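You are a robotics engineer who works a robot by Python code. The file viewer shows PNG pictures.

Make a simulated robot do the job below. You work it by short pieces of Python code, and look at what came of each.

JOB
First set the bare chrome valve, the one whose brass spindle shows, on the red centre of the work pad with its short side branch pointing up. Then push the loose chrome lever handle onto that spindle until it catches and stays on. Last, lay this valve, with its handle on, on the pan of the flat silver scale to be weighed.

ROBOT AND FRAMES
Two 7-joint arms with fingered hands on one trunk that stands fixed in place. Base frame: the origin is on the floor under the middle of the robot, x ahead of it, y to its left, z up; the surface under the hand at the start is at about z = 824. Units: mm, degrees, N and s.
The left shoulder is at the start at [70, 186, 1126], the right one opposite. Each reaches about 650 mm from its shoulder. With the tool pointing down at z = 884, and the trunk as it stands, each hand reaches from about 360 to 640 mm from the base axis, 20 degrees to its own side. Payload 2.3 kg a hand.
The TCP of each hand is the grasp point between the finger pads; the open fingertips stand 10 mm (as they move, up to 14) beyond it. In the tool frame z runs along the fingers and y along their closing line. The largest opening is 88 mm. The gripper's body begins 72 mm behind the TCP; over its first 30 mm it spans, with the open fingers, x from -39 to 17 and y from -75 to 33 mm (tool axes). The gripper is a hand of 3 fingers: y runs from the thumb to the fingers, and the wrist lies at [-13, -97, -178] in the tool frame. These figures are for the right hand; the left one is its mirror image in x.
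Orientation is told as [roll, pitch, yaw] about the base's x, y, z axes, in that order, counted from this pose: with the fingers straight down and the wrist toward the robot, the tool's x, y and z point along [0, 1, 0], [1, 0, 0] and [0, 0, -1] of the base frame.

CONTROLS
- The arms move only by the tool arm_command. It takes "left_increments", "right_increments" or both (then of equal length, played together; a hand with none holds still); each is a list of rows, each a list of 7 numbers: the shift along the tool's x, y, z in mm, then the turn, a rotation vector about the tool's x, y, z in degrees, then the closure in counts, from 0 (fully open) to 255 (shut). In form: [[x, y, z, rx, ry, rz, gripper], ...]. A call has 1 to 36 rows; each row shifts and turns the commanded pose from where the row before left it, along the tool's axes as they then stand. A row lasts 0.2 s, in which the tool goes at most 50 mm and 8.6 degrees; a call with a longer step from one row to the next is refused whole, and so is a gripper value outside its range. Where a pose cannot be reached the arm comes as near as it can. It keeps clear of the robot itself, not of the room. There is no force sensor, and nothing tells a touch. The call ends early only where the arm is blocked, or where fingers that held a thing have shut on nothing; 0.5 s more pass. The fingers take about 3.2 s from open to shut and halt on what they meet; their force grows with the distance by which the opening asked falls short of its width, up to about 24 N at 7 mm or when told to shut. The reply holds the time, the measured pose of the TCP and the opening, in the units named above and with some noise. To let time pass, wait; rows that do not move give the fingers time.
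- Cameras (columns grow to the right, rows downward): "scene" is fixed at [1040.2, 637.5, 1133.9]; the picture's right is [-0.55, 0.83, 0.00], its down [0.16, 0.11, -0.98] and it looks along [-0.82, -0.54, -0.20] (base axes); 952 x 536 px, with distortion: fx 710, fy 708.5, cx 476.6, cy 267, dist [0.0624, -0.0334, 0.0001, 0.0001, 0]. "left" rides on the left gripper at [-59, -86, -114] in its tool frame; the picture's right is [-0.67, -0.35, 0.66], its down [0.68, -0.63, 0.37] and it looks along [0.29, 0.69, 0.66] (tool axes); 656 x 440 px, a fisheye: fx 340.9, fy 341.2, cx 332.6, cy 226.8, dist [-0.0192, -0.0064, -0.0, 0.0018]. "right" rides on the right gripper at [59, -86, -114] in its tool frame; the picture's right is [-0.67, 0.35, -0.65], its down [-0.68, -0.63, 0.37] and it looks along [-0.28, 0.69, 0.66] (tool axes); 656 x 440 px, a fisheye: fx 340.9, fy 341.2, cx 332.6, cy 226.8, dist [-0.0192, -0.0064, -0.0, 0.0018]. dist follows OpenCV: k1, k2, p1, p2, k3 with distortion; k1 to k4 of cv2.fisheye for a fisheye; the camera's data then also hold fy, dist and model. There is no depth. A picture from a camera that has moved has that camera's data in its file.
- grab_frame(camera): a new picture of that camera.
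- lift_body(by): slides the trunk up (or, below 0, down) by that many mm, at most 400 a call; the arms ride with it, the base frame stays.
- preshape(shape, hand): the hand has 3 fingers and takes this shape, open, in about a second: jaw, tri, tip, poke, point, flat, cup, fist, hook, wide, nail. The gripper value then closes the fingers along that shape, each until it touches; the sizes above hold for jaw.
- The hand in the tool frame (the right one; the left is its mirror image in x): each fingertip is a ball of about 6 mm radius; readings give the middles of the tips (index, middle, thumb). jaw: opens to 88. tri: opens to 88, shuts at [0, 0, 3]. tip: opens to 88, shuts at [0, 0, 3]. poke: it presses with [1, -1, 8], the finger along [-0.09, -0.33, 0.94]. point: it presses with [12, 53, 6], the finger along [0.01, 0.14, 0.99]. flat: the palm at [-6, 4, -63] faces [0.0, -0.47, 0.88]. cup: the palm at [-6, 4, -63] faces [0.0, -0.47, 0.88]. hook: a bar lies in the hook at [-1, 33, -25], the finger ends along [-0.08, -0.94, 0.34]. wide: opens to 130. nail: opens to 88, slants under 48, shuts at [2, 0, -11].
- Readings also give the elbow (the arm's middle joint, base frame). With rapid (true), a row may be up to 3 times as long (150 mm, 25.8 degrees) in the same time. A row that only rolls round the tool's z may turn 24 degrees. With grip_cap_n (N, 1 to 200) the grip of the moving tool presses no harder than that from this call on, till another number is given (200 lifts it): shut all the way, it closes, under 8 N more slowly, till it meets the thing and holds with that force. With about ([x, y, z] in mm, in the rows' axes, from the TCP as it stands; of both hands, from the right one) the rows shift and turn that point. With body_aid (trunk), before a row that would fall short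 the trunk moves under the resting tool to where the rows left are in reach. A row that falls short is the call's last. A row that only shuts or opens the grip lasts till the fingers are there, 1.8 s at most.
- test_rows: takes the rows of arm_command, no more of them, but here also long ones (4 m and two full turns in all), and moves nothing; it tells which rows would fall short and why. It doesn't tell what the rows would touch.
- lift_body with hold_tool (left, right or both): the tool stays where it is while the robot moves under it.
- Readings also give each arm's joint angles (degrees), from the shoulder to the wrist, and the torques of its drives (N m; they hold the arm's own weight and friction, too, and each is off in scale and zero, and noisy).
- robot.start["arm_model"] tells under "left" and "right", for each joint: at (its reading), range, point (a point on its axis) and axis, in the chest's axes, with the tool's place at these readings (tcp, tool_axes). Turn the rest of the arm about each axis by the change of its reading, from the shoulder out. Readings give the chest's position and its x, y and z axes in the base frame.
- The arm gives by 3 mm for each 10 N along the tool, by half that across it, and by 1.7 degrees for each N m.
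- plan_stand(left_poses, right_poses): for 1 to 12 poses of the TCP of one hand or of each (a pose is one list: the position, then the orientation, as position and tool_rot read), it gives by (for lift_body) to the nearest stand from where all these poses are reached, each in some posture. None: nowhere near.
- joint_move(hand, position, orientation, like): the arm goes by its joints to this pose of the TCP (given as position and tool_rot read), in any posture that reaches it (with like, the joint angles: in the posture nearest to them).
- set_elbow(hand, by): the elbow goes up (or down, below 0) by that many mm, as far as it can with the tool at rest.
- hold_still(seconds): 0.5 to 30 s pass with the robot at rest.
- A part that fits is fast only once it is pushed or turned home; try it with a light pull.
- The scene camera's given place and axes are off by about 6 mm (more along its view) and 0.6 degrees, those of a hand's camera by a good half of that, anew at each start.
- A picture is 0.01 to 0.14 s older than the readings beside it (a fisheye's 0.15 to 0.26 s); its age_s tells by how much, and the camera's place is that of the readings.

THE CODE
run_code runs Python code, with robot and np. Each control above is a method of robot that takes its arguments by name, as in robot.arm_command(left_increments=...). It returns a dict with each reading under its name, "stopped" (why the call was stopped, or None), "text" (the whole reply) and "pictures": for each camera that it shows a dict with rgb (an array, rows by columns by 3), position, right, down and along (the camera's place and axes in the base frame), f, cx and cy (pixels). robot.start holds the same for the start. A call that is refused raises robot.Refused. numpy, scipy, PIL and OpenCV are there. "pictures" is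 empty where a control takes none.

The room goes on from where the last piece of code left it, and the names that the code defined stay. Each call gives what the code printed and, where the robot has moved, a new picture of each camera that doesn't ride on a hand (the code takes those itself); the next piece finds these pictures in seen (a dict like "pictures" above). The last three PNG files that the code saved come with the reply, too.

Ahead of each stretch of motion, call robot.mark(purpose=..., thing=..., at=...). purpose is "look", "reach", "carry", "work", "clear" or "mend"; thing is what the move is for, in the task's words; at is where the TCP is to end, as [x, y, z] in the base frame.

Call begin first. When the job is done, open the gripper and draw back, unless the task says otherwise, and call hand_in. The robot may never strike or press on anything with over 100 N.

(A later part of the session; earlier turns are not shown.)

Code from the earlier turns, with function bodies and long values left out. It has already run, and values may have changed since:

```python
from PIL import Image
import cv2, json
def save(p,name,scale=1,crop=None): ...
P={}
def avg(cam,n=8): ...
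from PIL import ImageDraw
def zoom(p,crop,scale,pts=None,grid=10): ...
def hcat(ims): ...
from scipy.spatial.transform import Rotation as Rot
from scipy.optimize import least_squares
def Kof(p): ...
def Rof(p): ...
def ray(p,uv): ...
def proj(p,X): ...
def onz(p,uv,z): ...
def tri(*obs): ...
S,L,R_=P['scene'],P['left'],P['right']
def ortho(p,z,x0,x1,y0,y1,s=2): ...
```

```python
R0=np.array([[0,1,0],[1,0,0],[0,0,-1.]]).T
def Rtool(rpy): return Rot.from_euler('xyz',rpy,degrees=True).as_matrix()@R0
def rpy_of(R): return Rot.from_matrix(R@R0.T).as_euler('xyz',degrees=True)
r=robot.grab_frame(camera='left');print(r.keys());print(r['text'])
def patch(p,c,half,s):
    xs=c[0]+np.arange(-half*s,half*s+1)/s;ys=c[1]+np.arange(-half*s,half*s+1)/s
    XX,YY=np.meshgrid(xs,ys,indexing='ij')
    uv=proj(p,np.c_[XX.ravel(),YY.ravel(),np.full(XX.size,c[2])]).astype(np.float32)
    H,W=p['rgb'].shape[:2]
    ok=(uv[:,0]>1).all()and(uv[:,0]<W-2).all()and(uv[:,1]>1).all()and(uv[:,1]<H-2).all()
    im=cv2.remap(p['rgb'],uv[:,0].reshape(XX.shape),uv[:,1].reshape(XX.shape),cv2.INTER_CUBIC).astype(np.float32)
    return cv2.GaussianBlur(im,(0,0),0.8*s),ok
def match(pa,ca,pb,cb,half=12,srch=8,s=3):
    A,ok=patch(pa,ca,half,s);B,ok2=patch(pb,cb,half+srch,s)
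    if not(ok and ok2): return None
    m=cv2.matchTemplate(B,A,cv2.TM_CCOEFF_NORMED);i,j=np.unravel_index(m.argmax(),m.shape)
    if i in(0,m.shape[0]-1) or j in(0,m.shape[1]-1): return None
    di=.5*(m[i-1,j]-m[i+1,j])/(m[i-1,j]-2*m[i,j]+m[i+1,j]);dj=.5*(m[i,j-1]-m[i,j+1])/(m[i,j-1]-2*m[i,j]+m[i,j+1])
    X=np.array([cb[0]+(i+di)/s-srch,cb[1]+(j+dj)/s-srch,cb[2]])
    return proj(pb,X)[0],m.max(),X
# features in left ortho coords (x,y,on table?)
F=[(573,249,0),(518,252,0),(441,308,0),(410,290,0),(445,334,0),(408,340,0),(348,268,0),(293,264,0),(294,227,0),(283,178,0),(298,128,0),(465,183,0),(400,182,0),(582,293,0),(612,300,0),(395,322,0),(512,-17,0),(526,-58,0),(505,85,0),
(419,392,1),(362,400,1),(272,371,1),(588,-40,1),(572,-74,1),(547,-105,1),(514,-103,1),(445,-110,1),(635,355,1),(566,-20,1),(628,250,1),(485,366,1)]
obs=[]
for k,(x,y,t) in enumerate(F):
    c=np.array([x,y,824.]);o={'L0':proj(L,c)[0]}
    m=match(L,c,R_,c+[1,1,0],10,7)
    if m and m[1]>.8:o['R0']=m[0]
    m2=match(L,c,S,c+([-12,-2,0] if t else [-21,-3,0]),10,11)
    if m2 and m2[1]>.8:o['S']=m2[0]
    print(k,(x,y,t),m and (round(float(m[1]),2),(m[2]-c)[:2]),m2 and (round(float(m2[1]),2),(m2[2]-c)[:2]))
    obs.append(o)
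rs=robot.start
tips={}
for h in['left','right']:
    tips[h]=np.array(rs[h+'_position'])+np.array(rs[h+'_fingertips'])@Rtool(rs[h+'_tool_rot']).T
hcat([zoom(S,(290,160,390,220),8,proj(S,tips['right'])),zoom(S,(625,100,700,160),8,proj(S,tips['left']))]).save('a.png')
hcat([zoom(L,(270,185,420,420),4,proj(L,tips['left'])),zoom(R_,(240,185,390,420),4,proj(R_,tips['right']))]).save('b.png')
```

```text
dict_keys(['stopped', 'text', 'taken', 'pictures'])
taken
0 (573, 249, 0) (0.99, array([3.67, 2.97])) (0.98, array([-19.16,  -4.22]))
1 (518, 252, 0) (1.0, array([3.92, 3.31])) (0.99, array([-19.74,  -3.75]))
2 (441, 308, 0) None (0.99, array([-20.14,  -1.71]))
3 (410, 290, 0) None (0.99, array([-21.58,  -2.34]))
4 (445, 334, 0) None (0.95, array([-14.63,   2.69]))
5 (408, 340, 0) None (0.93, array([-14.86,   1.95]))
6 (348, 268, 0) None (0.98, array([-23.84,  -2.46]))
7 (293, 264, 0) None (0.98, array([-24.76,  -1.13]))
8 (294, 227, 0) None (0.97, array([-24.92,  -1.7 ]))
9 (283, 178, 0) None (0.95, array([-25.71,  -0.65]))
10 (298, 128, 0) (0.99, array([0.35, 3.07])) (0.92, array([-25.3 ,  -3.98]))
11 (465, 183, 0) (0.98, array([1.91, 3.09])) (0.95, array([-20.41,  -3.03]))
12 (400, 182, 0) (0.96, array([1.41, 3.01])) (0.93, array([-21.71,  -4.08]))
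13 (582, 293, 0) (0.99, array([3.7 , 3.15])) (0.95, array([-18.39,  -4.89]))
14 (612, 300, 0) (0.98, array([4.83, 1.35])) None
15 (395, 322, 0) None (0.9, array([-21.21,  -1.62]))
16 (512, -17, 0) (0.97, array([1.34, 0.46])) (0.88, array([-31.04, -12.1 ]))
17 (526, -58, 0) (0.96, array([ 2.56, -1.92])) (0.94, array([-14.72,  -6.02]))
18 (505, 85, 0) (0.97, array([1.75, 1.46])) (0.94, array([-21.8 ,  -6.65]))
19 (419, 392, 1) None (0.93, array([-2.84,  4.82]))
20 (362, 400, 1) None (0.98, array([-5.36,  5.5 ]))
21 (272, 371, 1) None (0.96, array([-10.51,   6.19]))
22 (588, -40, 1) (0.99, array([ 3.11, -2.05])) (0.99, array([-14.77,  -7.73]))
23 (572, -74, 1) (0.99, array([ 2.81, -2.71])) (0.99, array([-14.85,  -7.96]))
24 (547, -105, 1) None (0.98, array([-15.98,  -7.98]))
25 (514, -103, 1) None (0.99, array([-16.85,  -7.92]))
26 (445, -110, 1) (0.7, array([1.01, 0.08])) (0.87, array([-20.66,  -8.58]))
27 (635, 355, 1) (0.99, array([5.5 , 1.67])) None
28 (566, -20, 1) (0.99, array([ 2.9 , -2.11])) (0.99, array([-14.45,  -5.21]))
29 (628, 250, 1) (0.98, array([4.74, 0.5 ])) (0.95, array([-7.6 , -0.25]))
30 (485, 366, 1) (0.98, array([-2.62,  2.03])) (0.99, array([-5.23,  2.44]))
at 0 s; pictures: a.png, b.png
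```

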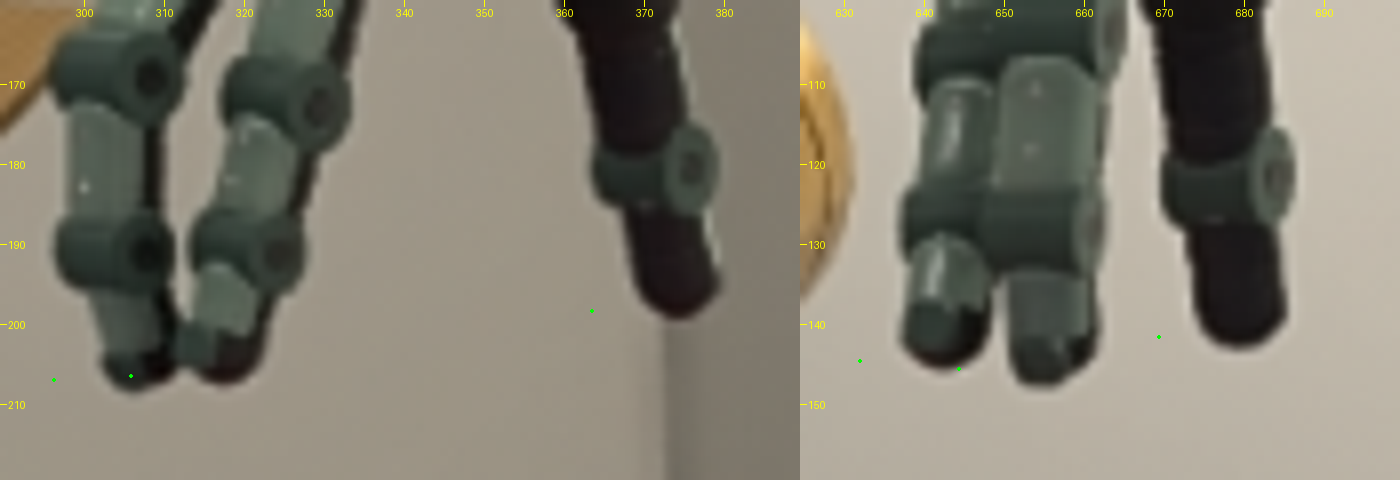

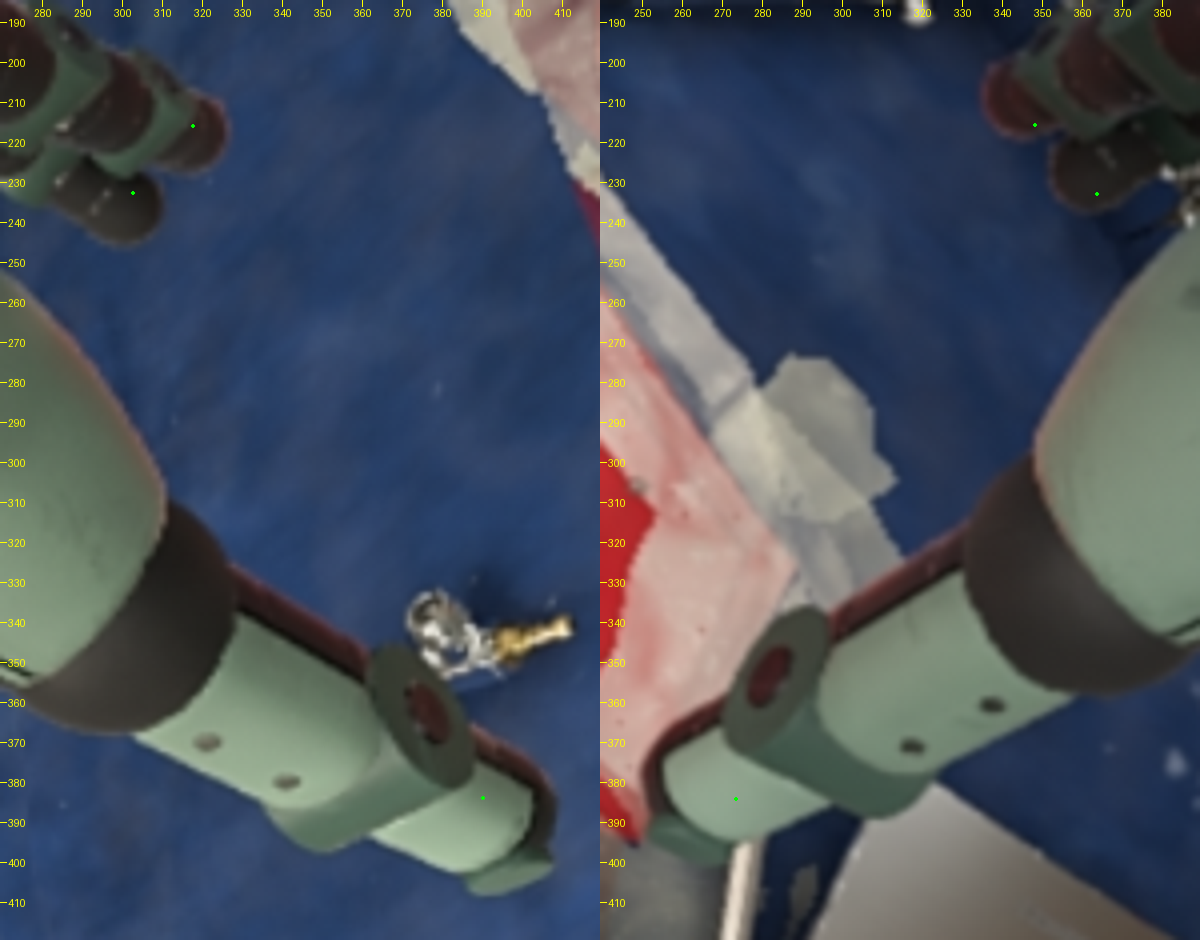

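```python
IM={'S':(S,'scene'),'L0':(L,'left'),'R0':(R_,'right')}
CAL={c:np.zeros(6) for c in['scene','left','right']}
def corr(p,d):
    q=dict(p);R=Rof(p);q['position']=p['position']+R@d[:3]
    R2=R@Rot.from_rotvec(np.radians(d[3:6])).as_matrix()
    q['right'],q['down'],q['along']=R2.T;return q
PTS=[]
for k,o in enumerate(obs):
    o=dict(o)
    if k==16:o.pop('S')
    if k==30:o.pop('R0')
    if len(o)>1: PTS.append(dict(name='f%d'%k,o=o,X=np.array([F[k][0],F[k][1],824. if F[k][2] else 830]),table=F[k][2],sig=.4))
KN=[] # known 3D points: image,X,uv,sig
for X,uv in zip(tips['right'],[(317.6,202.5),(306.6,203.6),(374,194.2)]):KN.append(('S',X,uv,.7))
for X,uv in zip(tips['left'],[(642.4,140),(654.8,142.2),(679.5,137.5)]):KN.append(('S',X,uv,.7))
for X,uv,s in zip(tips['left'],[(316.5,217.5),(300.3,235.5),(391,387)],[1,1,2]):KN.append(('L0',X,uv,s))
for X,uv,s in zip(tips['right'],[(345.3,208.5),(362,227.5),(268,379)],[1,1,2]):KN.append(('R0',X,uv,s))
DP={}
def BA(verbose=True):
    global ZT
    names=[n for n in IM if IM[n][1]!='scene'];cams=list(CAL)
    x0=np.concatenate([CAL[c] for c in cams]+[DP.get(n,np.zeros(6)) for n in names]+[[824.]]+[p['X'] for p in PTS])
    o=18+6*len(names)
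    idx={n:[i for i,p in enumerate(PTS) if n in p['o']] for n in IM}
    uvs={n:np.array([PTS[i]['o'][n] for i in idx[n]]).reshape(-1,2) for n in IM}
    sg={n:np.array([PTS[i]['sig'] for i in idx[n]]).reshape(-1,1) for n in IM}
    tb=[i for i,p in enumerate(PTS) if p['table']]
    def f(x):
        X=x[o+1:].reshape(-1,3);res=[];Q={}
        for n,(p,c) in IM.items():
            d=x[6*cams.index(c):][:6].copy()
            if n in names:d+=x[18+6*names.index(n):][:6]
            Q[n]=corr(p,d)
            if idx[n]:res.append(((proj(Q[n],X[idx[n]])-uvs[n])/sg[n]).ravel())
        for n,Xk,uv,s in KN:res.append((proj(Q[n],Xk)[0]-uv)/s)
        res.append(x[:6]/[6,6,9,.6,.6,.6]);res.append(x[6:18]/np.tile([3,3,3,.4,.4,.4],2))
        res.append(x[18:o]/np.tile([.3,.3,.3,.1,.1,.1],len(names)))
        res.append((X[tb,2]-x[o])/.5);res.append([(x[o]-824)/3])
        return np.concatenate(res)
    s=least_squares(f,x0,loss='soft_l1',f_scale=2);x=s.x
    for i,c in enumerate(cams):CAL[c]=x[6*i:6*i+6]
    for i,n in enumerate(names):DP[n]=x[18+6*i:24+6*i]
    ZT=x[o]
    for p,X in zip(PTS,x[o+1:].reshape(-1,3)):p['X']=X
    if verbose:print(CAL,ZT,'rms',np.sqrt(np.mean(s.fun**2)))
def C(n):
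    p,c=IM[n];return corr(p,CAL[c]+DP.get(n,0))
BA()
for p in PTS:print(p['name'],p['X'],p['table'],[(n,(proj(C(n),p['X'])[0]-uv).round(1).tolist()) for n,uv in p['o'].items()])
for n,X,uv,s in KN:print(n,proj(C(n),X)[0]-uv)
s_,l_,r_=C('S'),C('L0'),C('R0')
print('spindle tip',tri((s_,(711.5,426.7)),(l_,(410.5,341.3))))
print('collar',tri((s_,(726,432)),(l_,(397,345.5))))
print('branch',tri((s_,(737.8,421)),(l_,(376,337.5))))
print('pipe end',onz(s_,(783.5,457.5),833),onz(s_,(783.5,457.5),830))
print('hub corner',tri((s_,(468,369)),(l_,(552,171)),(r_,(40,267.5))))
print('hub corner2',tri((s_,(477.5,363.5)),(l_,(563.5,181)),(r_,(25.5,284.5))))
print('lever tip',tri((s_,(440,366)),(l_,(571,152)),(r_,(71,303))))
```

```text
{'scene': array([-3.52, -1.24, -2.24, -0.42, -0.55, -0.21]), 'left': array([-0.07, -0.01,  0.56,  0.31,  0.16,  0.14]), 'right': array([ 1.93,  2.99,  2.13, -0.13, -0.21, -0.16])} 821.7654148813904 rms 0.5352263710895131
f0 [571.37 246.3  826.39] 0 [('L0', [-0.0, 0.1]), ('R0', [-0.4, -0.1]), ('S', [-0.3, -0.0])]
f1 [517.28 249.58 826.4 ] 0 [('L0', [-0.3, -0.2]), ('R0', [-0.5, 0.1]), ('S', [-0.3, 0.0])]
f2 [440.38 305.84 826.26] 0 [('L0', [-0.0, 0.1]), ('S', [-0.1, -0.0])]
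f3 [409.52 287.88 826.39] 0 [('L0', [0.0, -0.1]), ('S', [0.1, 0.0])]
f4 [444.99 332.97 824.1 ] 0 [('L0', [-0.3, 1.1]), ('S', [-0.6, -0.1])]
f5 [408.65 338.39 824.23] 0 [('L0', [-0.2, 0.4]), ('S', [-0.3, -0.0])]
f6 [347.79 266.29 826.42] 0 [('L0', [0.1, -0.2]), ('S', [0.2, 0.1])]
f7 [293.05 262.88 826.12] 0 [('L0', [0.0, -0.0]), ('S', [0.0, 0.0])]
f8 [293.93 225.97 825.79] 0 [('L0', [0.0, -0.0]), ('S', [0.0, 0.0])]
f9 [282.5  177.75 825.43] 0 [('L0', [-0.2, 0.5]), ('S', [-0.5, -0.2])]
f10 [297.38 126.56 824.88] 0 [('L0', [0.3, -0.1]), ('R0', [0.2, -0.1]), ('S', [0.4, 0.0])]
f11 [464.16 181.26 825.34] 0 [('L0', [-0.1, 0.2]), ('R0', [-0.0, 0.0]), ('S', [-0.2, -0.1])]
f12 [399.58 179.99 825.31] 0 [('L0', [0.1, -0.2]), ('R0', [0.2, -0.0]), ('S', [0.5, 0.1])]
f13 [580.41 289.39 826.65] 0 [('L0', [0.2, -0.2]), ('R0', [0.0, -0.1]), ('S', [0.1, 0.1])]
f14 [613.61 296.53 823.22] 0 [('L0', [0.1, 0.0]), ('R0', [0.0, -0.1])]
f15 [394.75 319.77 826.45] 0 [('L0', [0.0, -0.1]), ('S', [0.1, 0.0])]
f16 [510.55 -19.4  825.1 ] 0 [('L0', [-0.0, 0.0]), ('R0', [-0.0, 0.0])]
f17 [527.54 -63.99 821.46] 0 [('L0', [-0.1, -0.1]), ('R0', [-0.0, 0.1]), ('S', [0.0, 0.0])]
f18 [503.79  82.66 825.3 ] 0 [('L0', [0.0, -0.0]), ('R0', [0.0, -0.0]), ('S', [0.0, 0.0])]
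f19 [422.62 390.19 820.95] 1 [('L0', [-0.1, -0.4]), ('S', [0.2, -0.4])]
f20 [364.7  398.76 821.36] 1 [('L0', [-0.1, -0.1]), ('S', [0.1, -0.2])]
f21 [273.56 370.39 821.8 ] 1 [('L0', [-0.1, 0.2]), ('S', [-0.3, 0.0])]
f22 [589.61 -45.85 822.07] 1 [('L0', [-0.0, -0.1]), ('R0', [0.2, 0.1]), ('S', [0.2, 0.4])]
f23 [573.66 -80.53 821.79] 1 [('L0', [-0.0, -0.2]), ('R0', [0.1, 0.0]), ('S', [0.1, 0.1])]
f24 [ 548.21 -111.47  821.71] 1 [('L0', [-0.0, -0.1]), ('S', [0.0, 0.0])]
f25 [ 514.94 -109.27  821.72] 1 [('L0', [-0.0, -0.1]), ('S', [0.0, 0.0])]
f26 [ 444.8  -115.35  822.  ] 1 [('L0', [0.1, -0.0]), ('S', [-0.0, 0.2])]
f27 [638.06 352.05 821.91] 1 [('L0', [-0.0, 0.3]), ('R0', [0.2, 0.1])]
f28 [567.18 -25.46 821.93] 1 [('L0', [0.1, 0.0]), ('R0', [-0.3, 0.0]), ('S', [-0.3, -0.1])]
f29 [630.46 246.32 822.02] 1 [('L0', [0.1, 0.2]), ('R0', [0.1, 0.0]), ('S', [0.0, 0.1])]
f30 [488.26 363.22 821.68] 1 [('L0', [0.1, -0.4]), ('S', [0.2, 0.0])]
S [-0.75 -0.39]
S [ 0.62 -1.02]
S [-0.18 -0.22]
S [0.44 1.12]
S [ 0.47 -0.04]
S [0.59 0.53]
L0 [0.26 0.39]
L0 [ 1.45 -0.78]
L0 [-0.92 -0.67]
R0 [0.89 0.68]
R0 [-0.06 -0.66]
R0 [-0.12 -0.5 ]
spindle tip (array([353.87, 454.16, 831.7 ]), [[0.5, -0.0], [0.2, -0.3]])
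collar (array([360.81, 471.52, 833.5 ]), [[2.1, -0.2], [0.9, -1.1]])
branch (array([379.32, 484.44, 854.92]), [[0.5, -0.1], [0.2, -0.2]])
pipe end [386.18 527.03 833.  ] [379.66 525.95 830.  ]
hub corner (array([383.38, 174.71, 844.37]), [[-0.6, -0.6], [-0.2, 1.1], [0.4, 0.2]])
hub corner2 (array([362.26, 174.69, 844.69]), [[-0.2, -0.3], [0.0, 0.6], [0.4, -0.2]])
lever tip (array([383.29, 133.44, 839.18]), [[-0.2, -0.2], [0.3, 0.3], [0.1, -0.5]])
at 0 s; pictures: none, as the robot has not moved
```

```python
def frame(o,a,up):
    a=np.array(a,float);a/=np.linalg.norm(a);u=np.array(up,float);u-=a*(u@a);u/=np.linalg.norm(u)
    return np.array(o,float),np.array([a,np.cross(u,a),u]).T
def ring(x,r,n=40,ph=0):
    t=np.radians(ph)+np.linspace(0,2*np.pi,n+1);return np.c_[np.full(n+1,x),r*np.sin(t),r*np.cos(t)]
def prism(x0,x1,r,n,ph=0):
    a,b=ring(x0,r,n,ph),ring(x1,r,n,ph);return [a,b]+[np.array([a[i],b[i]]) for i in range(n)]
def over(p,crop,scale,models,grid=10):
    im=zoom(p,crop,scale,grid=grid);d=ImageDraw.Draw(im,'RGBA')
    for (o,R),lines in models:
        for l in lines:
            uv=(proj(p,o+l@R.T)+.5-crop[:2])*scale
            d.line([tuple(x) for x in uv],fill=(0,255,0,150))
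    return im
def zring(x,z,r):
    t=np.linspace(0,2*np.pi,41);return np.c_[x+r*np.cos(t),r*np.sin(t),np.full(41,z)]
VM=[ring(-39.5,3.2),ring(-35.5,3.2),ring(40.5,9),ring(14,9),zring(0,26.5,9)]+prism(-14,14,11,6)
ax=np.array([.372,.928,0]);lat=np.array([.928,-.372,0])
V=frame(np.array([353.9,454.2,831.5])+37.5*ax,ax,lat*.5+[0,0,.866])
hcat([over(s_,(700,400,800,480),9,[(V,VM)]),over(l_,(355,315,425,375),9,[(V,VM)])]).save('a.png')
def Rg(yaw,tilt,pitch):
    # tilt: about closing line, + = wrist leans to the left of heading; pitch: about the part's axis, + = wrist leans forward (away from robot)
    return Rot.from_euler('z',yaw,degrees=True).as_matrix()@Rot.from_euler('y',pitch,degrees=True).as_matrix()@Rot.from_euler('x',-tilt,degrees=True).as_matrix()@R0
g=V[0]+22*ax
for tilt,pitch in[(0,0),(-10,0),(10,0),(0,15),(-10,15),(-20,15),(20,0),(20,-15)]:
    print(tilt,pitch,robot.plan_stand(left_poses=[list(g)+list(rpy_of(Rg(-22,tilt,pitch))),list(g+[0,0,50])+list(rpy_of(Rg(-22,tilt,pitch)))])['text'])
for tilt,pitch in[(0,0),(-10,0),(-15,0),(-20,0),(-20,-10)]:
    print('R',tilt,pitch,robot.plan_stand(right_poses=[[371,165,837]+list(rpy_of(Rg(90,tilt,pitch)))])['text'])
```

```text
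0 0 by: None
-10 0 by: -100.0
10 0 by: None
0 15 by: None
-10 15 by: -100.0
-20 15 by: -100.0
20 0 by: None
20 -15 by: None
R 0 0 by: -100.0
R -10 0 by: None
R -15 0 by: None
R -20 0 by: None
R -20 -10 by: None
at 0 s; pictures: scene, a.png
```

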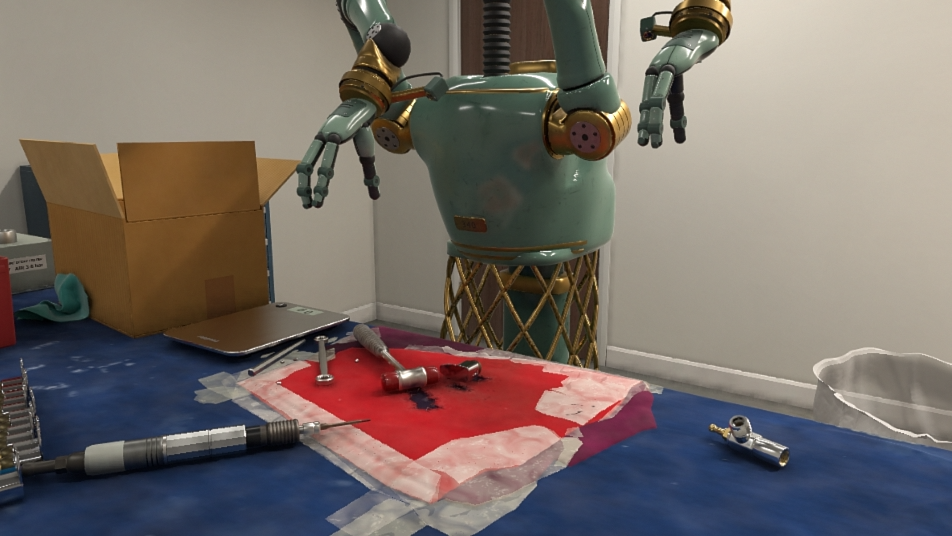

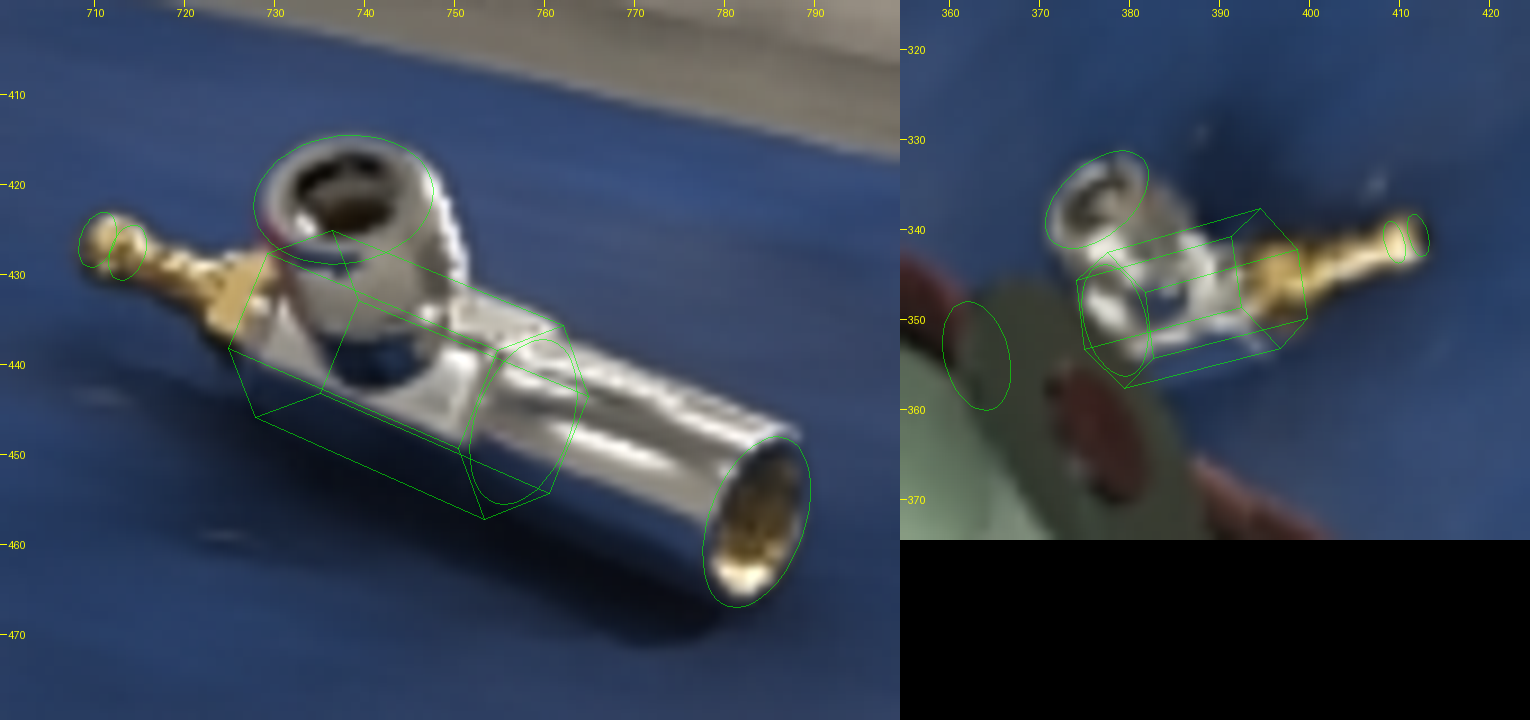

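```python
AM=robot.start['arm_model']
ST=dict(robot.start)
def FK(h,q,st=None,dz=0):
    st=st or ST;m=AM[h];R=np.eye(3);t=np.zeros(3);pts=[]
    for i in range(7):
        p=np.array(m['point'][i]);a=np.array(m['axis'][i]);a=a/np.linalg.norm(a)
        pts.append(R@p+t)
        Ri=Rot.from_rotvec(a*np.radians(q[i]-m['at'][i])).as_matrix()
        t=R@(p-Ri@p)+t;R=R@Ri
    Cx=np.array(st['chest axes']).T;c=np.array(st['chest position'])+[0,0,dz]
    return Cx@(R@m['tcp']+t)+c,Cx@R@np.array(m['tool_axes']).T,np.array(pts)@Cx.T+c
def IK(h,p,R,q0,dz=0):
    rg=np.array(AM[h]['range']);q0=np.array(q0,float)
    def f(q):
        P_,R_2,_=FK(h,q,dz=dz);return np.r_[P_-p,3*np.degrees(Rot.from_matrix(R_2@R.T).as_rotvec()),.01*(q-q0)]
    s=least_squares(f,np.clip(q0,rg[:,0]+1,rg[:,1]-1),bounds=(rg[:,0],rg[:,1]));return s.x,np.linalg.norm(s.fun[:6])
CMD={h:(np.array(ST[h+'_position'],float),Rtool(ST[h+'_tool_rot'])) for h in['left','right']}
GR={'left':0,'right':0}
def cnt(w):return float(np.clip(255*(1-w/88),0,255))
def rows_from(start,poses,grips):
    p,R=start;rows=[]
    for (p2,R2),g in zip(poses,grips):
        rows.append([float(v) for v in np.r_[R.T@(p2-p),np.degrees(Rot.from_matrix(R.T@R2).as_rotvec()),round(g)]]);p,R=p2,R2
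    return rows
def path(start,end,n,ctrl=(),rot=(0,1),ease=True):
    from math import comb
    cp=[start[0]]+[np.array(c,float) for c in ctrl]+[np.array(end[0],float)];k=len(cp)-1
    rv=Rot.from_matrix(end[1]@start[1].T).as_rotvec();out=[]
    for i in range(1,n+1):
        u=i/n;s=(.5*u+.5*(3*u*u-2*u**3)) if ease else u
        p=sum(comb(k,j)*s**j*(1-s)**(k-j)*cp[j] for j in range(k+1))
        w=np.clip((s-rot[0])/(rot[1]-rot[0]),0,1)
        out.append((p,Rot.from_rotvec(rv*w).as_matrix()@start[1]))
    return out
g=V[0]+28.5*ax+[0,0,2]
for dz in(-60,-100,-120):
  for yaw,tilt,pitch in[(-22,-3,0),(-22,-6,0),(-22,-10,0),(-18,-5,0),(-22,-6,-8)]:
    q,e=IK('left',g,Rg(yaw,tilt,pitch),ST['left_joint angles'],dz);print(dz,yaw,tilt,pitch,q,round(e,1),FK('left',q,dz=dz)[2][3])
for tilt,pitch in[(0,0),(-4,0),(-7,0),(-7,-8),(-10,-8)]:
    q,e=IK('right',np.array([370.5,165,837]),Rg(90,tilt,pitch),ST['right_joint angles'],-100);print('R',tilt,pitch,q,round(e,1),FK('right',q,dz=-100)[2][3])
ps=path(CMD['right'],([370.5,165,937],Rg(90,-4,0)),14)
print(robot.test_rows(right_increments=rows_from(CMD['right'],ps,[0]*14)))
ps=path(CMD['left'],(g+[0,0,100],Rg(-22,-7,0)),14)
print(robot.test_rows(left_increments=rows_from(CMD['left'],ps,[0]*14)))
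```

```text
-60 -22 -3 0 [ 99.07  48.01 -46.19  35.78 -98.22  73.06  71.87] 0.0 [ 211.86  366.96 1072.77]
-60 -22 -6 0 [104.63  45.32 -46.87  45.36 -98.8   68.61  64.74] 0.0 [ 218.46  360.3  1088.72]
-60 -22 -10 0 [109.65  42.62 -47.51  54.91 -97.39  63.46  56.35] 0.0 [ 223.34  353.22 1104.44]
-60 -18 -5 0 [106.15  44.3  -47.34  48.39 -98.34  66.4   66.81] 0.0 [ 220.66  357.71 1093.62]
-60 -22 -6 -8 [104.82  49.98 -42.59  46.05 -95.2   70.7   58.71] 0.0 [ 205.41  371.05 1084.52]
-100 -22 -3 0 [ 109.6    46.31  -51.28   39.53 -103.45   75.22   73.82] 0.0 [ 211.86  363.66 1061.43]
-100 -22 -6 0 [ 114.14   43.47  -51.99   48.22 -103.71   70.75   67.52] 0.0 [ 216.32  356.38 1076.21]
-100 -22 -10 0 [ 118.47   40.48  -52.6    57.31 -102.4    65.46   59.88] 0.0 [ 219.59  348.26 1091.35]
-100 -18 -5 0 [ 115.32   42.34  -52.52   51.05 -103.14   68.59   69.81] 0.0 [ 218.13  353.41 1080.74]
-100 -22 -6 -8 [ 116.33   48.08  -48.48   50.03 -100.95   71.69   61.39] 0.0 [ 202.66  367.57 1074.76]
-120 -22 -3 0 [ 113.65   45.58  -53.73   39.76 -105.38   76.77   75.59] 0.0 [ 210.39  362.21 1052.78]
-120 -22 -6 0 [ 117.91   42.55  -54.43   48.4  -105.65   72.29   69.49] 0.0 [ 214.41  354.33 1067.46]
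-120 -22 -10 0 [ 122.     39.35  -55.03   57.49 -104.49   66.93   62.11] 0.0 [ 217.27  345.48 1082.57]
-120 -18 -5 0 [ 118.97   41.35  -54.99   51.22 -105.09   70.14   71.84] 0.0 [ 216.14  351.13 1071.93]
-120 -22 -6 -8 [ 120.77   46.93  -51.28   50.78 -103.06   72.72   63.37] 0.0 [ 200.74  365.21 1067.18]
R 0 0 [116.34 -23.    40.28  60.58   6.6  -34.83 -61.71] 0.0 [ 261.54  -83.02 1101.59]
R -4 0 [112.43 -23.    41.05  54.05   4.6  -41.33 -59.62] 0.0 [ 266.06  -82.8  1088.52]
R -7 0 [108.85 -23.    42.65  48.39   1.64 -46.52 -57.48] 0.0 [ 269.24  -82.37 1076.53]
R -7 -8 [113.87 -23.    31.02  57.88  34.1  -41.55 -81.46] 0.0 [ 266.56  -85.8  1091.78]
R -10 -8 [110.6  -23.    31.29  52.37  30.62 -46.18 -77.39] 0.0 [ 269.91  -85.71 1080.52]
{'stopped': None, 'text': 'right hand would fall short: row 11, 12, 13, 14 (row 11: joint 7 at its end (1 is at the shoulder); short by 11.0 mm and 5.0 degrees; another posture of the arm reaches the last pose; with body_aid the robot looks for a place from which the rows are in reach)\nright fingertips at the last pose, as now bent (base frame): [[363.0, 214.0, 935.0], [377.0, 215.0, 933.0], [368.0, 115.0, 936.0]]', 'right hand would fall short': 'row 11, 12, 13, 14 (row 11: joint 7 at its end (1 is at the shoulder); short by 11.0 mm and 5.0 degrees; another posture of the arm reaches the last pose; with body_aid the robot looks for a place from which the rows are in reach)', 'right fingertips at the last pose, as now bent (base frame)': [[363.0, 214.0, 935.0], [377.0, 215.0, 933.0], [368.0, 115.0, 936.0]], 'pictures': {}}
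{'stopped': None, 'text': 'every row is in reach\nleft fingertips at the last pose, as now bent (base frame): [[420.0, 491.0, 932.0], [426.0, 504.0, 932.0], [330.0, 533.0, 933.0]]', 'every row is in reach': '', 'left fingertips at the last pose, as now bent (base frame)': [[420.0, 491.0, 932.0], [426.0, 504.0, 932.0], [330.0, 533.0, 933.0]], 'pictures': {}}
at 0 s; pictures: scene
```

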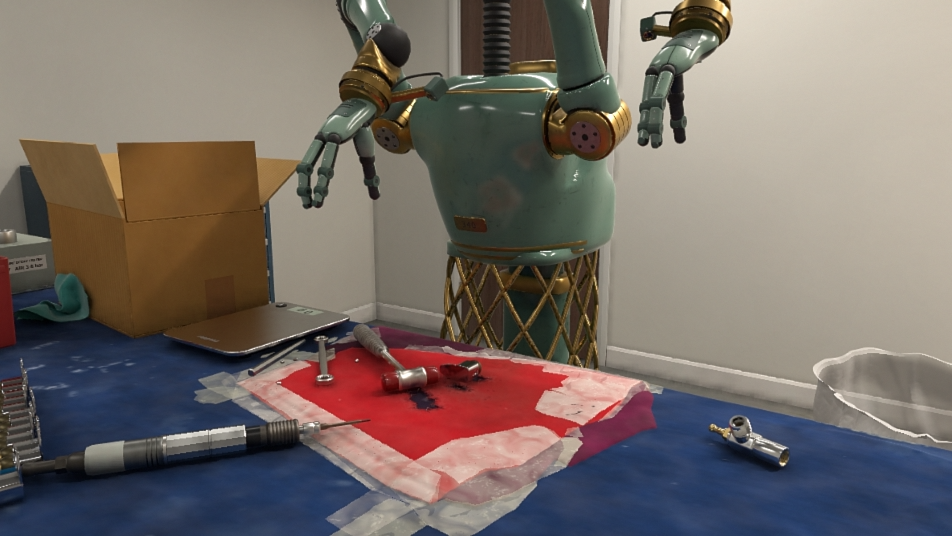

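```python
DZ=-80
up=np.array([0,0,-DZ])
qa=np.array(ST['right_joint angles'])
Rp=Rg(90,-7,0);pp=np.array([370.5,165,837])
qb,e=IK('right',pp+[5,0,50],Rp,[110,-20,42,50,2,-46,-57],DZ);print(qb,e)
ps=[]
for s in np.linspace(0,1,15)[1:]:
    p,R,_=FK('right',qa+(qb-qa)*s);ps.append((p,R));print(p,rpy_of(R))
t=robot.test_rows(right_increments=rows_from(CMD['right'],ps+[(pp+up,Rp)],[0]*15));print(t['text'])
q=qb
for yaw,p in[(90,pp),(60,[365,140,870]),(30,[360,100,870]),(0,[360,80,850]),(0,[360,134,837]),(5,[360,134,837]),(10,[360,134,837]),(0,[370,0,920]),(-10,[380,-120,900]),(-15,[385,-235,855])]:
    q,e=IK('right',np.array(p,float),Rg(yaw,-7,0),q,DZ);print(yaw,p,q,round(e,1),FK('right',q,dz=DZ)[2][3])
q=ST['left_joint angles']
for a,p in[((-22,-6,0),g),((-10,-6,0),[370,350,880]),((5,-6,0),[358,193,837]),((5,28,5),[358,190,837]),((5,28,-25),[353,190,837])]:
    q,e=IK('left',np.array(p,float),Rg(*a),q,DZ);print(a,p,q,round(e,1),FK('left',q,dz=DZ)[2][[3,5]].ravel())
```

```text
[111.74 -23.    44.3   44.83   1.08 -51.98 -55.15] 0.0018470888907529176
[ 457.71   60.58 1056.77] [ 4.03 -7.01  4.86]
[ 475.97   87.7  1067.36] [  7.27 -13.22  10.14]
[ 486.9   114.75 1077.37] [  9.71 -18.71  15.98]
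[ 490.76  140.71 1085.44] [ 11.24 -23.32  22.5 ]
[ 488.2   164.5  1090.39] [ 11.84 -26.91  29.73]
[ 480.21  185.12 1091.33] [ 11.55 -29.3   37.6 ]
[ 468.05  201.65 1087.72] [ 10.56 -30.34  45.92]
[ 453.09  213.32 1079.41] [  9.17 -29.92  54.33]
[ 436.78  219.54 1066.65] [  7.75 -28.03  62.43]
[ 420.49  219.97 1050.05] [  6.61 -24.7   69.88]
[ 405.41  214.48 1030.53] [  5.96 -20.09  76.42]
[ 392.51  203.2  1009.29] [  5.84 -14.32  81.96]
[382.44 186.5  987.65] [ 6.23 -7.58 86.47]
[375.5 165.  967. ] [ 7. -0. 90.]
right hand would fall short: row 11 (row 11: the arm would meet the robot's body; short by 17.0 mm and 5.0 degrees; another posture of the arm reaches the last pose; with body_aid the robot looks for a place from which the rows are in reach)
right fingertips at the last pose, as now bent (base frame): [[363.0, 214.0, 916.0], [377.0, 215.0, 913.0], [368.0, 115.0, 916.0]]
90 [370.5 165.  837. ] [104.81 -23.    43.09  47.35  -1.41 -44.84 -57.76] 0.0 [ 272.2   -82.25 1082.47]
60 [365, 140, 870] [130.94 -19.53  38.14  84.85  14.12 -13.9  -36.23] 0.0 [ 241.38  -96.24 1170.95]
30 [360, 100, 870] [145.41 -23.    37.71 104.96  64.33   7.25 -52.86] 0.0 [ 201.63  -83.75 1204.95]
0 [360, 80, 850] [138.54 -23.    46.95 105.86  82.55  37.22 -46.03] 0.0 [ 217.07  -81.23 1188.95]
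0 [360, 134, 837] [116.78 -23.    59.78  88.92  76.93  59.14 -57.56] 0.0 [ 256.53  -78.42 1127.51]
5 [360, 134, 837] [116.92 -21.05  59.36  90.95  74.6   55.88 -60.41] 0.0 [ 259.58  -85.44 1129.45]
10 [360, 134, 837] [116.93 -19.15  58.9   92.59  72.47  52.53 -63.6 ] 0.0 [ 262.54  -92.46 1130.84]
0 [370, 0, 920] [135.9   11.99  58.86 120.76  79.89  55.26 -66.14] 0.0 [ 237.36 -214.36 1201.83]
-10 [380, -120, 900] [139.4   35.44  43.24 133.69  67.51  55.59 -66.54] 0.0 [ 210.21 -305.91 1184.01]
-15 [385, -235, 855] [144.17  61.04  20.93 132.38  52.08  50.01 -81.92] 0.0 [ 156.73 -382.28 1129.54]
(-22, -6, 0) [378.45 515.45 833.5 ] [ 109.75   44.41  -49.45   47.22 -101.45   69.53   65.91] 0.0 [ 217.74  358.42 1083.32  286.41  546.19 1011.64]
(-10, -6, 0) [370, 350, 880] [134.51  -0.28 -52.71 117.33 -78.89  54.92  50.32] 0.0 [ 243.39  203.   1196.89  273.59  360.96 1058.14]
(5, -6, 0) [358, 193, 837] [144.53 -23.    -8.83 140.04 -15.42  31.38  32.54] 0.0 [ 211.93   99.59 1205.81  262.04  178.64 1015.15]
(5, 28, 5) [358, 190, 837] [143.08  21.14 -17.   131.78 -60.12  32.53  49.99] 0.0 [ 214.76  274.57 1201.81  266.73  277.04  995.88]
(5, 28, -25) [353, 190, 837] [125.46  34.56 -17.19 141.85 -49.36  78.1    5.4 ] 0.0 [ 233.52  321.16 1135.5   193.74  271.11  932.96]
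at 0 s; pictures: scene
```

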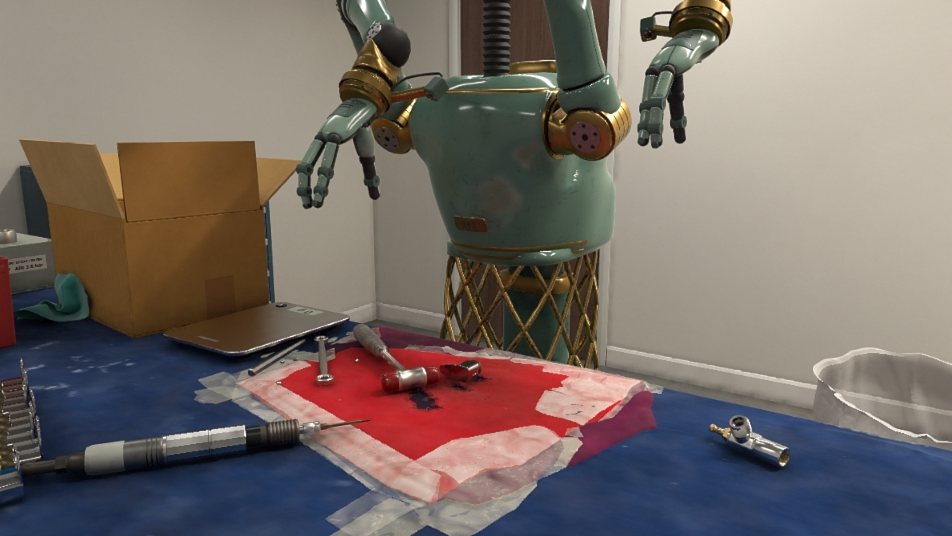

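```python
def test(Ls=None,Rs=None,up=0,gl=140,gr=140):
    kw={}
    if Ls:kw['left_increments']=rows_from(CMD['left'],[(np.array(p,float)+[0,0,up],R) for p,R in Ls],[gl]*len(Ls))
    if Rs:kw['right_increments']=rows_from(CMD['right'],[(np.array(p,float)+[0,0,up],R) for p,R in Rs],[gr]*len(Rs))
    t=robot.test_rows(**kw)['text'];return '\n'.join(l for l in t.split('\n') if 'fingertips' not in l)
for DZ,tR,tL,yawA in[(-60,-5,28,5),(-60,0,30,5),(-70,-5,30,10),(-50,-3,30,5)]:
    Rp=Rg(90,tR,0)
    qb,e=IK('right',pp+[3,0,40],Rp,[110,-20,42,50,2,-46,-57],DZ)
    Rs=[FK('right',qa+(qb-qa)*s,dz=DZ)[:2] for s in np.linspace(0,1,15)[1:]]
    Ls=path((CMD['left'][0]+[0,0,DZ],CMD['left'][1]),(g+[0,0,40],Rg(-22,-6,0)),14)
    a=np.array([-np.sin(np.radians(yawA)),np.cos(np.radians(yawA)),0]);c=np.array([362,165,836.])
    seq=[((g,Rg(-22,-6,0)),(pp,Rp)),#15
     ((g+[0,0,40],Rg(-22,-6,0)),(pp+[0,0,40],Rp)),
     (([375,450,880],Rg(-15,-6,0)),([385,120,900],Rg(60,tR,0))),
     (([370,350,880],Rg(-8,-6,0)),([385,70,900],Rg(35,tR,0))),
     ((c+28*a+[0,0,30],Rg(yawA,-6,0)),([380,0,900],Rg(yawA+10,tR,0))),
     ((c+28*a,Rg(yawA,-6,0)),([380,0,900],Rg(yawA+10,tR,0))),#20
     ((c+25*a,Rg(yawA,tL,5)),([380,0,900],Rg(yawA+10,tR,0))),
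     ((c+25*a-[5,0,0],Rg(yawA,tL,-25)),([380,0,900],Rg(yawA+10,tR,0))),
     ((c+25*a-[5,0,0],Rg(yawA,tL,-25)),(c-70*a-[5,0,0],Rg(yawA,tR,0))),
     ((c+25*a-[5,0,0],Rg(yawA,tL,-25)),(c-25*a-[5,0,0],Rg(yawA,tR,0)))]
    print(DZ,tR,tL,yawA,test(Ls+[s[0] for s in seq],Rs+[s[1] for s in seq],-DZ))
```

```text
-60 -5 28 5 left hand would fall short: row 19 (row 19: the arm would meet the robot's body; short by 30.0 mm and 2.0 degrees; another posture of the arm reaches the last pose; with body_aid the robot looks for a place from which the rows are in reach)
right hand would fall short: row 11 (row 11: the arm would meet the robot's body; short by 8.0 mm and 3.0 degrees; another posture of the arm reaches the last pose; with body_aid the robot looks for a place from which the rows are in reach)
-60 0 30 5 left hand would fall short: row 19 (row 19: the arm would meet the robot's body; short by 30.0 mm and 2.0 degrees; another posture of the arm reaches the last pose; with body_aid the robot looks for a place from which the rows are in reach)
right hand would fall short: row 11, 24 (row 11: the arm would meet the robot's body; short by 21.0 mm and 7.0 degrees; another posture of the arm reaches the last pose; with body_aid the robot looks for a place from which the rows are in reach)
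-70 -5 30 10 left hand would fall short: row 19 (row 19: the arm would meet the robot's body; short by 28.0 mm and 3.0 degrees; another posture of the arm reaches the last pose; with body_aid the robot looks for a place from which the rows are in reach)
right hand would fall short: row 12 (row 12: the arm would meet the robot's body; short by 27.0 mm and 8.0 degrees; the last pose is in reach with the trunk moved by 50.0 mm; with body_aid the robot looks for a place from which the rows are in reach)
-50 -3 30 5 left hand would fall short: row 19 (row 19: the arm would meet the robot's body; short by 5.0 mm and 0.0 degrees; another posture of the arm reaches the last pose; with body_aid the robot looks for a place from which the rows are in reach)
right hand would fall short: row 11 (row 11: the arm would meet the robot's body; short by 8.0 mm and 3.0 degrees; another posture of the arm reaches the last pose; with body_aid the robot looks for a place from which the rows are in reach)
at 0 s; pictures: scene
```

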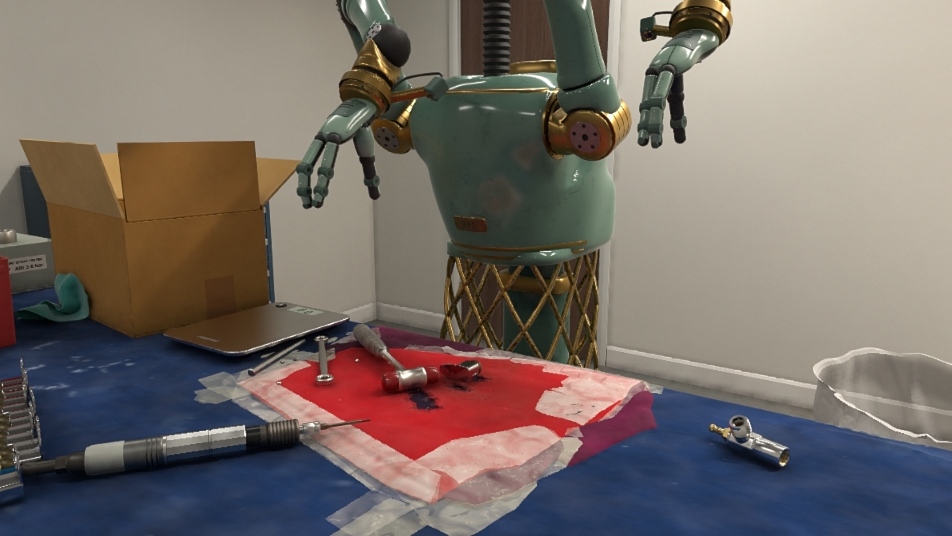

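```python
def plan(DZ,tR,tL,yawA,bul,hz=40,k=1.0):
    Rp=Rg(90,tR,0)
    qb,e=IK('right',pp+[3,0,hz],Rp,[110,-20,42,50,2,-46,-57],DZ)
    ss=np.linspace(0,1,15)[1:]
    lin=path((CMD['right'][0]+[0,0,DZ],CMD['right'][1]),(pp+[3,0,hz],Rp),14,ease=False)
    Rs=[]
    for s,(pl,Rl) in zip(ss,lin):
        p,R,_=FK('right',qa+(qb-qa)*s,dz=DZ)
        R=Rot.from_rotvec(k*Rot.from_matrix(R@Rl.T).as_rotvec()).as_matrix()@Rl
        Rs.append((pl+k*(p-pl)+np.array(bul)*np.sin(np.pi*s**1.5),R))
    Ls=path((CMD['left'][0]+[0,0,DZ],CMD['left'][1]),(g+[0,0,40],Rg(-22,-6,0)),14)
    a=np.array([-np.sin(np.radians(yawA)),np.cos(np.radians(yawA)),0]);c=np.array([362,165,836.])
    W=([385,-50,900],Rg(yawA+10,tR,0))
    seq=[((g,Rg(-22,-6,0)),(pp,Rp)),#15
     ((g+[0,0,40],Rg(-22,-6,0)),(pp+[0,0,40],Rp)),
     (([375,450,880],Rg(-15,-6,0)),([385,100,900],Rg(60,tR,0))),
     (([370,350,880],Rg(-8,-6,0)),([385,30,900],Rg(35,tR,0))),
     ((c+28*a+[0,0,30],Rg(yawA,-6,0)),W),
     ((c+28*a,Rg(yawA,-6,0)),W),#20
     ((c+25*a,Rg(yawA,tL,5)),W),
     ((c+25*a-[5,0,0],Rg(yawA,tL,-25)),W),
     ((c+25*a-[5,0,0],Rg(yawA,tL,-25)),(c-70*a-[5,0,0],Rg(yawA,tR,0))),
     ((c+25*a-[5,0,0],Rg(yawA,tL,-25)),(c-25*a-[5,0,0],Rg(yawA,tR,0)))]
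    return Ls+[s[0] for s in seq],Rs+[s[1] for s in seq]
for k in(1,.6,.3,0):
  for bul in([0,0,0],[0,-40,0],[20,-25,0]):
    print(k,bul,test(*plan(-55,-5,28,5,bul,k=k),55))
```

```text
1 [0, 0, 0] left hand would fall short: row 19 (row 19: the arm would meet the robot's body; short by 7.0 mm and 1.0 degrees; another posture of the arm reaches the last pose; with body_aid the robot looks for a place from which the rows are in reach)
right hand would fall short: row 11 (row 11: the arm would meet the robot's body; short by 8.0 mm and 2.0 degrees; another posture of the arm reaches the last pose; with body_aid the robot looks for a place from which the rows are in reach)
1 [0, -40, 0] left hand would fall short: row 19 (row 19: the arm would meet the robot's body; short by 7.0 mm and 1.0 degrees; another posture of the arm reaches the last pose; with body_aid the robot looks for a place from which the rows are in reach)
right hand would fall short: row 14 (row 14: the arm would meet the robot's body; short by 15.0 mm and 5.0 degrees; another posture of the arm reaches the last pose; with body_aid the robot looks for a place from which the rows are in reach)
1 [20, -25, 0] left hand would fall short: row 19 (row 19: the arm would meet the robot's body; short by 7.0 mm and 1.0 degrees; another posture of the arm reaches the last pose; with body_aid the robot looks for a place from which the rows are in reach)
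right hand would fall short: row 13 (row 13: the arm would meet the robot's body; short by 9.0 mm and 2.0 degrees; another posture of the arm reaches the last pose; with body_aid the robot looks for a place from which the rows are in reach)
0.6 [0, 0, 0] left hand would fall short: row 19 (row 19: the arm would meet the robot's body; short by 6.0 mm and 1.0 degrees; another posture of the arm reaches the last pose; with body_aid the robot looks for a place from which the rows are in reach)
right hand would fall short: row 11, 12, 13, 14, 15, 16, 17 (row 11: joint 7 at its end (1 is at the shoulder); short by 17.0 mm and 6.0 degrees; another posture of the arm reaches the last pose; with body_aid the robot looks for a place from which the rows are in reach)
0.6 [0, -40, 0] left hand would fall short: row 19 (row 19: the arm would meet the robot's body; short by 6.0 mm and 1.0 degrees; another posture of the arm reaches the last pose; with body_aid the robot looks for a place from which the rows are in reach)
right hand would fall short: row 11, 12, 13, 14, 15, 16, 17 (row 11: joint 7 at its end (1 is at the shoulder); short by 17.0 mm and 6.0 degrees; another posture of the arm reaches the last pose; with body_aid the robot looks for a place from which the rows are in reach)
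0.6 [20, -25, 0] left hand would fall short: row 19 (row 19: the arm would meet the robot's body; short by 6.0 mm and 1.0 degrees; another posture of the arm reaches the last pose; with body_aid the robot looks for a place from which the rows are in reach)
right hand would fall short: row 10, 11, 12, 13, 14, 15, 16, 17 (row 10: joint 7 at its end (1 is at the shoulder); short by 10.0 mm and 4.0 degrees; another posture of the arm reaches the last pose; with body_aid the robot looks for a place from which the rows are in reach)
0.3 [0, 0, 0] left hand would fall short: row 19 (row 19: the arm would meet the robot's body; short by 6.0 mm and 1.0 degrees; another posture of the arm reaches the last pose; with body_aid the robot looks for a place from which the rows are in reach)
right hand would fall short: row 11, 12, 13, 14, 15, 16, 17 (row 11: joint 7 at its end (1 is at the shoulder); short by 10.0 mm and 4.0 degrees; another posture of the arm reaches the last pose; with body_aid the robot looks for a place from which the rows are in reach)
0.3 [0, -40, 0] left hand would fall short: row 19 (row 19: the arm would meet the robot's body; short by 6.0 mm and 1.0 degrees; another posture of the arm reaches the last pose; with body_aid the robot looks for a place from which the rows are in reach)
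right hand would fall short: row 11, 12, 13, 14, 15, 16, 17 (row 11: joint 7 at its end (1 is at the shoulder); short by 9.0 mm and 3.0 degrees; another posture of the arm reaches the last pose; with body_aid the robot looks for a place from which the rows are in reach)
0.3 [20, -25, 0] left hand would fall short: row 19 (row 19: the arm would meet the robot's body; short by 6.0 mm and 1.0 degrees; another posture of the arm reaches the last pose; with body_aid the robot looks for a place from which the rows are in reach)
right hand would fall short: row 10, 11, 12, 13, 14, 15, 16, 17 (row 10: joint 7 at its end (1 is at the shoulder); short by 3.0 mm and 1.0 degrees; another posture of the arm reaches the last pose; with body_aid the robot looks for a place from which the rows are in reach)
0 [0, 0, 0] left hand would fall short: row 19 (row 19: the arm would meet the robot's body; short by 6.0 mm and 1.0 degrees; another posture of the arm reaches the last pose; with body_aid the robot looks for a place from which the rows are in reach)
right hand would fall short: row 11, 12, 13, 14, 15, 16, 17 (row 11: joint 7 at its end (1 is at the shoulder); short by 4.0 mm and 2.0 degrees; another posture of the arm reaches the last pose; with body_aid the robot looks for a place from which the rows are in reach)
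0 [0, -40, 0] left hand would fall short: row 19 (row 19: the arm would meet the robot's body; short by 6.0 mm and 1.0 degrees; another posture of the arm reaches the last pose; with body_aid the robot looks for a place from which the rows are in reach)
right hand would fall short: row 11, 12, 13, 14, 15, 16, 17 (row 11: joint 7 at its end (1 is at the shoulder); short by 4.0 mm and 2.0 degrees; another posture of the arm reaches the last pose; with body_aid the robot looks for a place from which the rows are in reach)
0 [20, -25, 0] left hand would fall short: row 19 (row 19: the arm would meet the robot's body; short by 6.0 mm and 1.0 degrees; another posture of the arm reaches the last pose; with body_aid the robot looks for a place from which the rows are in reach)
right hand would fall short: row 11, 12, 13, 14, 15, 16, 17 (row 11: joint 7 at its end (1 is at the shoulder); short by 15.0 mm and 6.0 degrees; another posture of the arm reaches the last pose; with body_aid the robot looks for a place from which the rows are in reach)
at 0 s; pictures: scene
```

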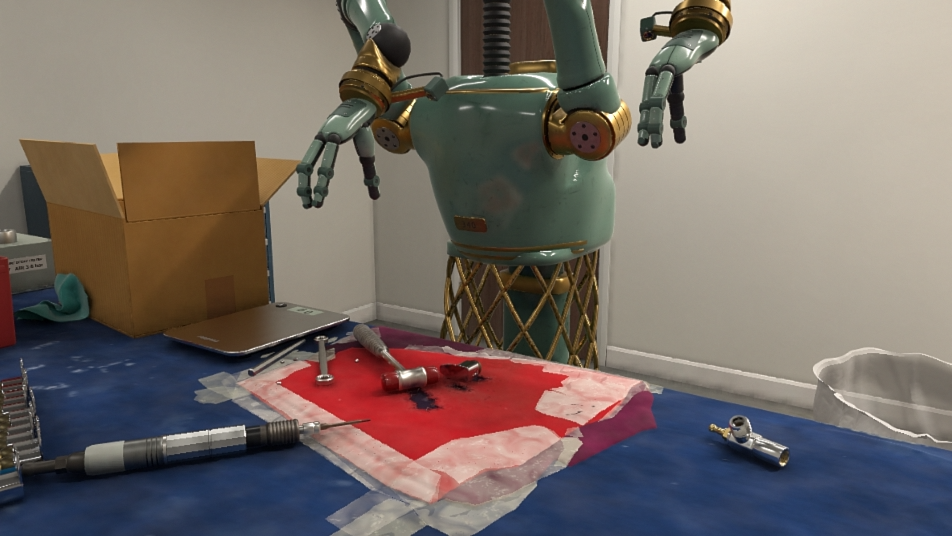

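```python
def first(DZ,tR,n,k,bul,hz=40):
    Rp=Rg(90,tR,0)
    qb,e=IK('right',pp+[3,0,hz],Rp,[110,-20,42,50,2,-46,-57],DZ)
    ss=np.linspace(0,1,n+1)[1:]
    lin=path((CMD['right'][0]+[0,0,DZ],CMD['right'][1]),(pp+[3,0,hz],Rp),n,ease=False)
    Rs=[]
    for s,(pl,Rl) in zip(ss,lin):
        p,R,_=FK('right',qa+(qb-qa)*s,dz=DZ)
        R=Rot.from_rotvec(k*Rot.from_matrix(R@Rl.T).as_rotvec()).as_matrix()@Rl
        Rs.append((pl+k*(p-pl)+np.array(bul)*np.sin(np.pi*s),R))
    Ls=path((CMD['left'][0]+[0,0,DZ],CMD['left'][1]),(g+[0,0,40],Rg(-22,-6,0)),n)
    return Ls+[(g,Rg(-22,-6,0))],Rs+[(pp,Rp)]
for n in(14,20):
 for k in(.85,1,1.15):
  for bul in([0,0,0],[0,-25,-30],[15,-25,-50],[0,0,-50]):
    print(n,k,bul,test(*first(-55,-5,n,k,bul),55)[:130])
```

```text
14 0.85 [0, 0, 0] right hand would fall short: row 10, 11, 12, 13, 14, 15 (row 10: joint 7 at its end (1 is at the shoulder); short by 6.0 mm and 2.
14 0.85 [0, -25, -30] right hand would fall short: row 13 (row 13: the arm would meet the robot's body; short by 5.0 mm and 2.0 degrees; another posture
14 0.85 [15, -25, -50] every row is in reach
14 0.85 [0, 0, -50] every row is in reach
14 1 [0, 0, 0] right hand would fall short: row 11 (row 11: the arm would meet the robot's body; short by 8.0 mm and 2.0 degrees; another posture
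14 1 [0, -25, -30] every row is in reach
14 1 [15, -25, -50] every row is in reach
14 1 [0, 0, -50] every row is in reach
14 1.15 [0, 0, 0] every row is in reach
14 1.15 [0, -25, -30] every row is in reach
14 1.15 [15, -25, -50] every row is in reach
14 1.15 [0, 0, -50] every row is in reach
20 0.85 [0, 0, 0] right hand would fall short: row 15, 16, 17, 18, 19, 20, 21 (row 15: joint 7 at its end (1 is at the shoulder); short by 17.0 mm a
20 0.85 [0, -25, -30] every row is in reach
20 0.85 [15, -25, -50] every row is in reach
20 0.85 [0, 0, -50] every row is in reach
20 1 [0, 0, 0] right hand would fall short: row 16 (row 16: the arm would meet the robot's body; short by 18.0 mm and 5.0 degrees; another postur
20 1 [0, -25, -30] every row is in reach
20 1 [15, -25, -50] every row is in reach
20 1 [0, 0, -50] every row is in reach
20 1.15 [0, 0, 0] every row is in reach
20 1.15 [0, -25, -30] every row is in reach
20 1.15 [15, -25, -50] every row is in reach
20 1.15 [0, 0, -50] every row is in reach
at 0 s; pictures: scene
```

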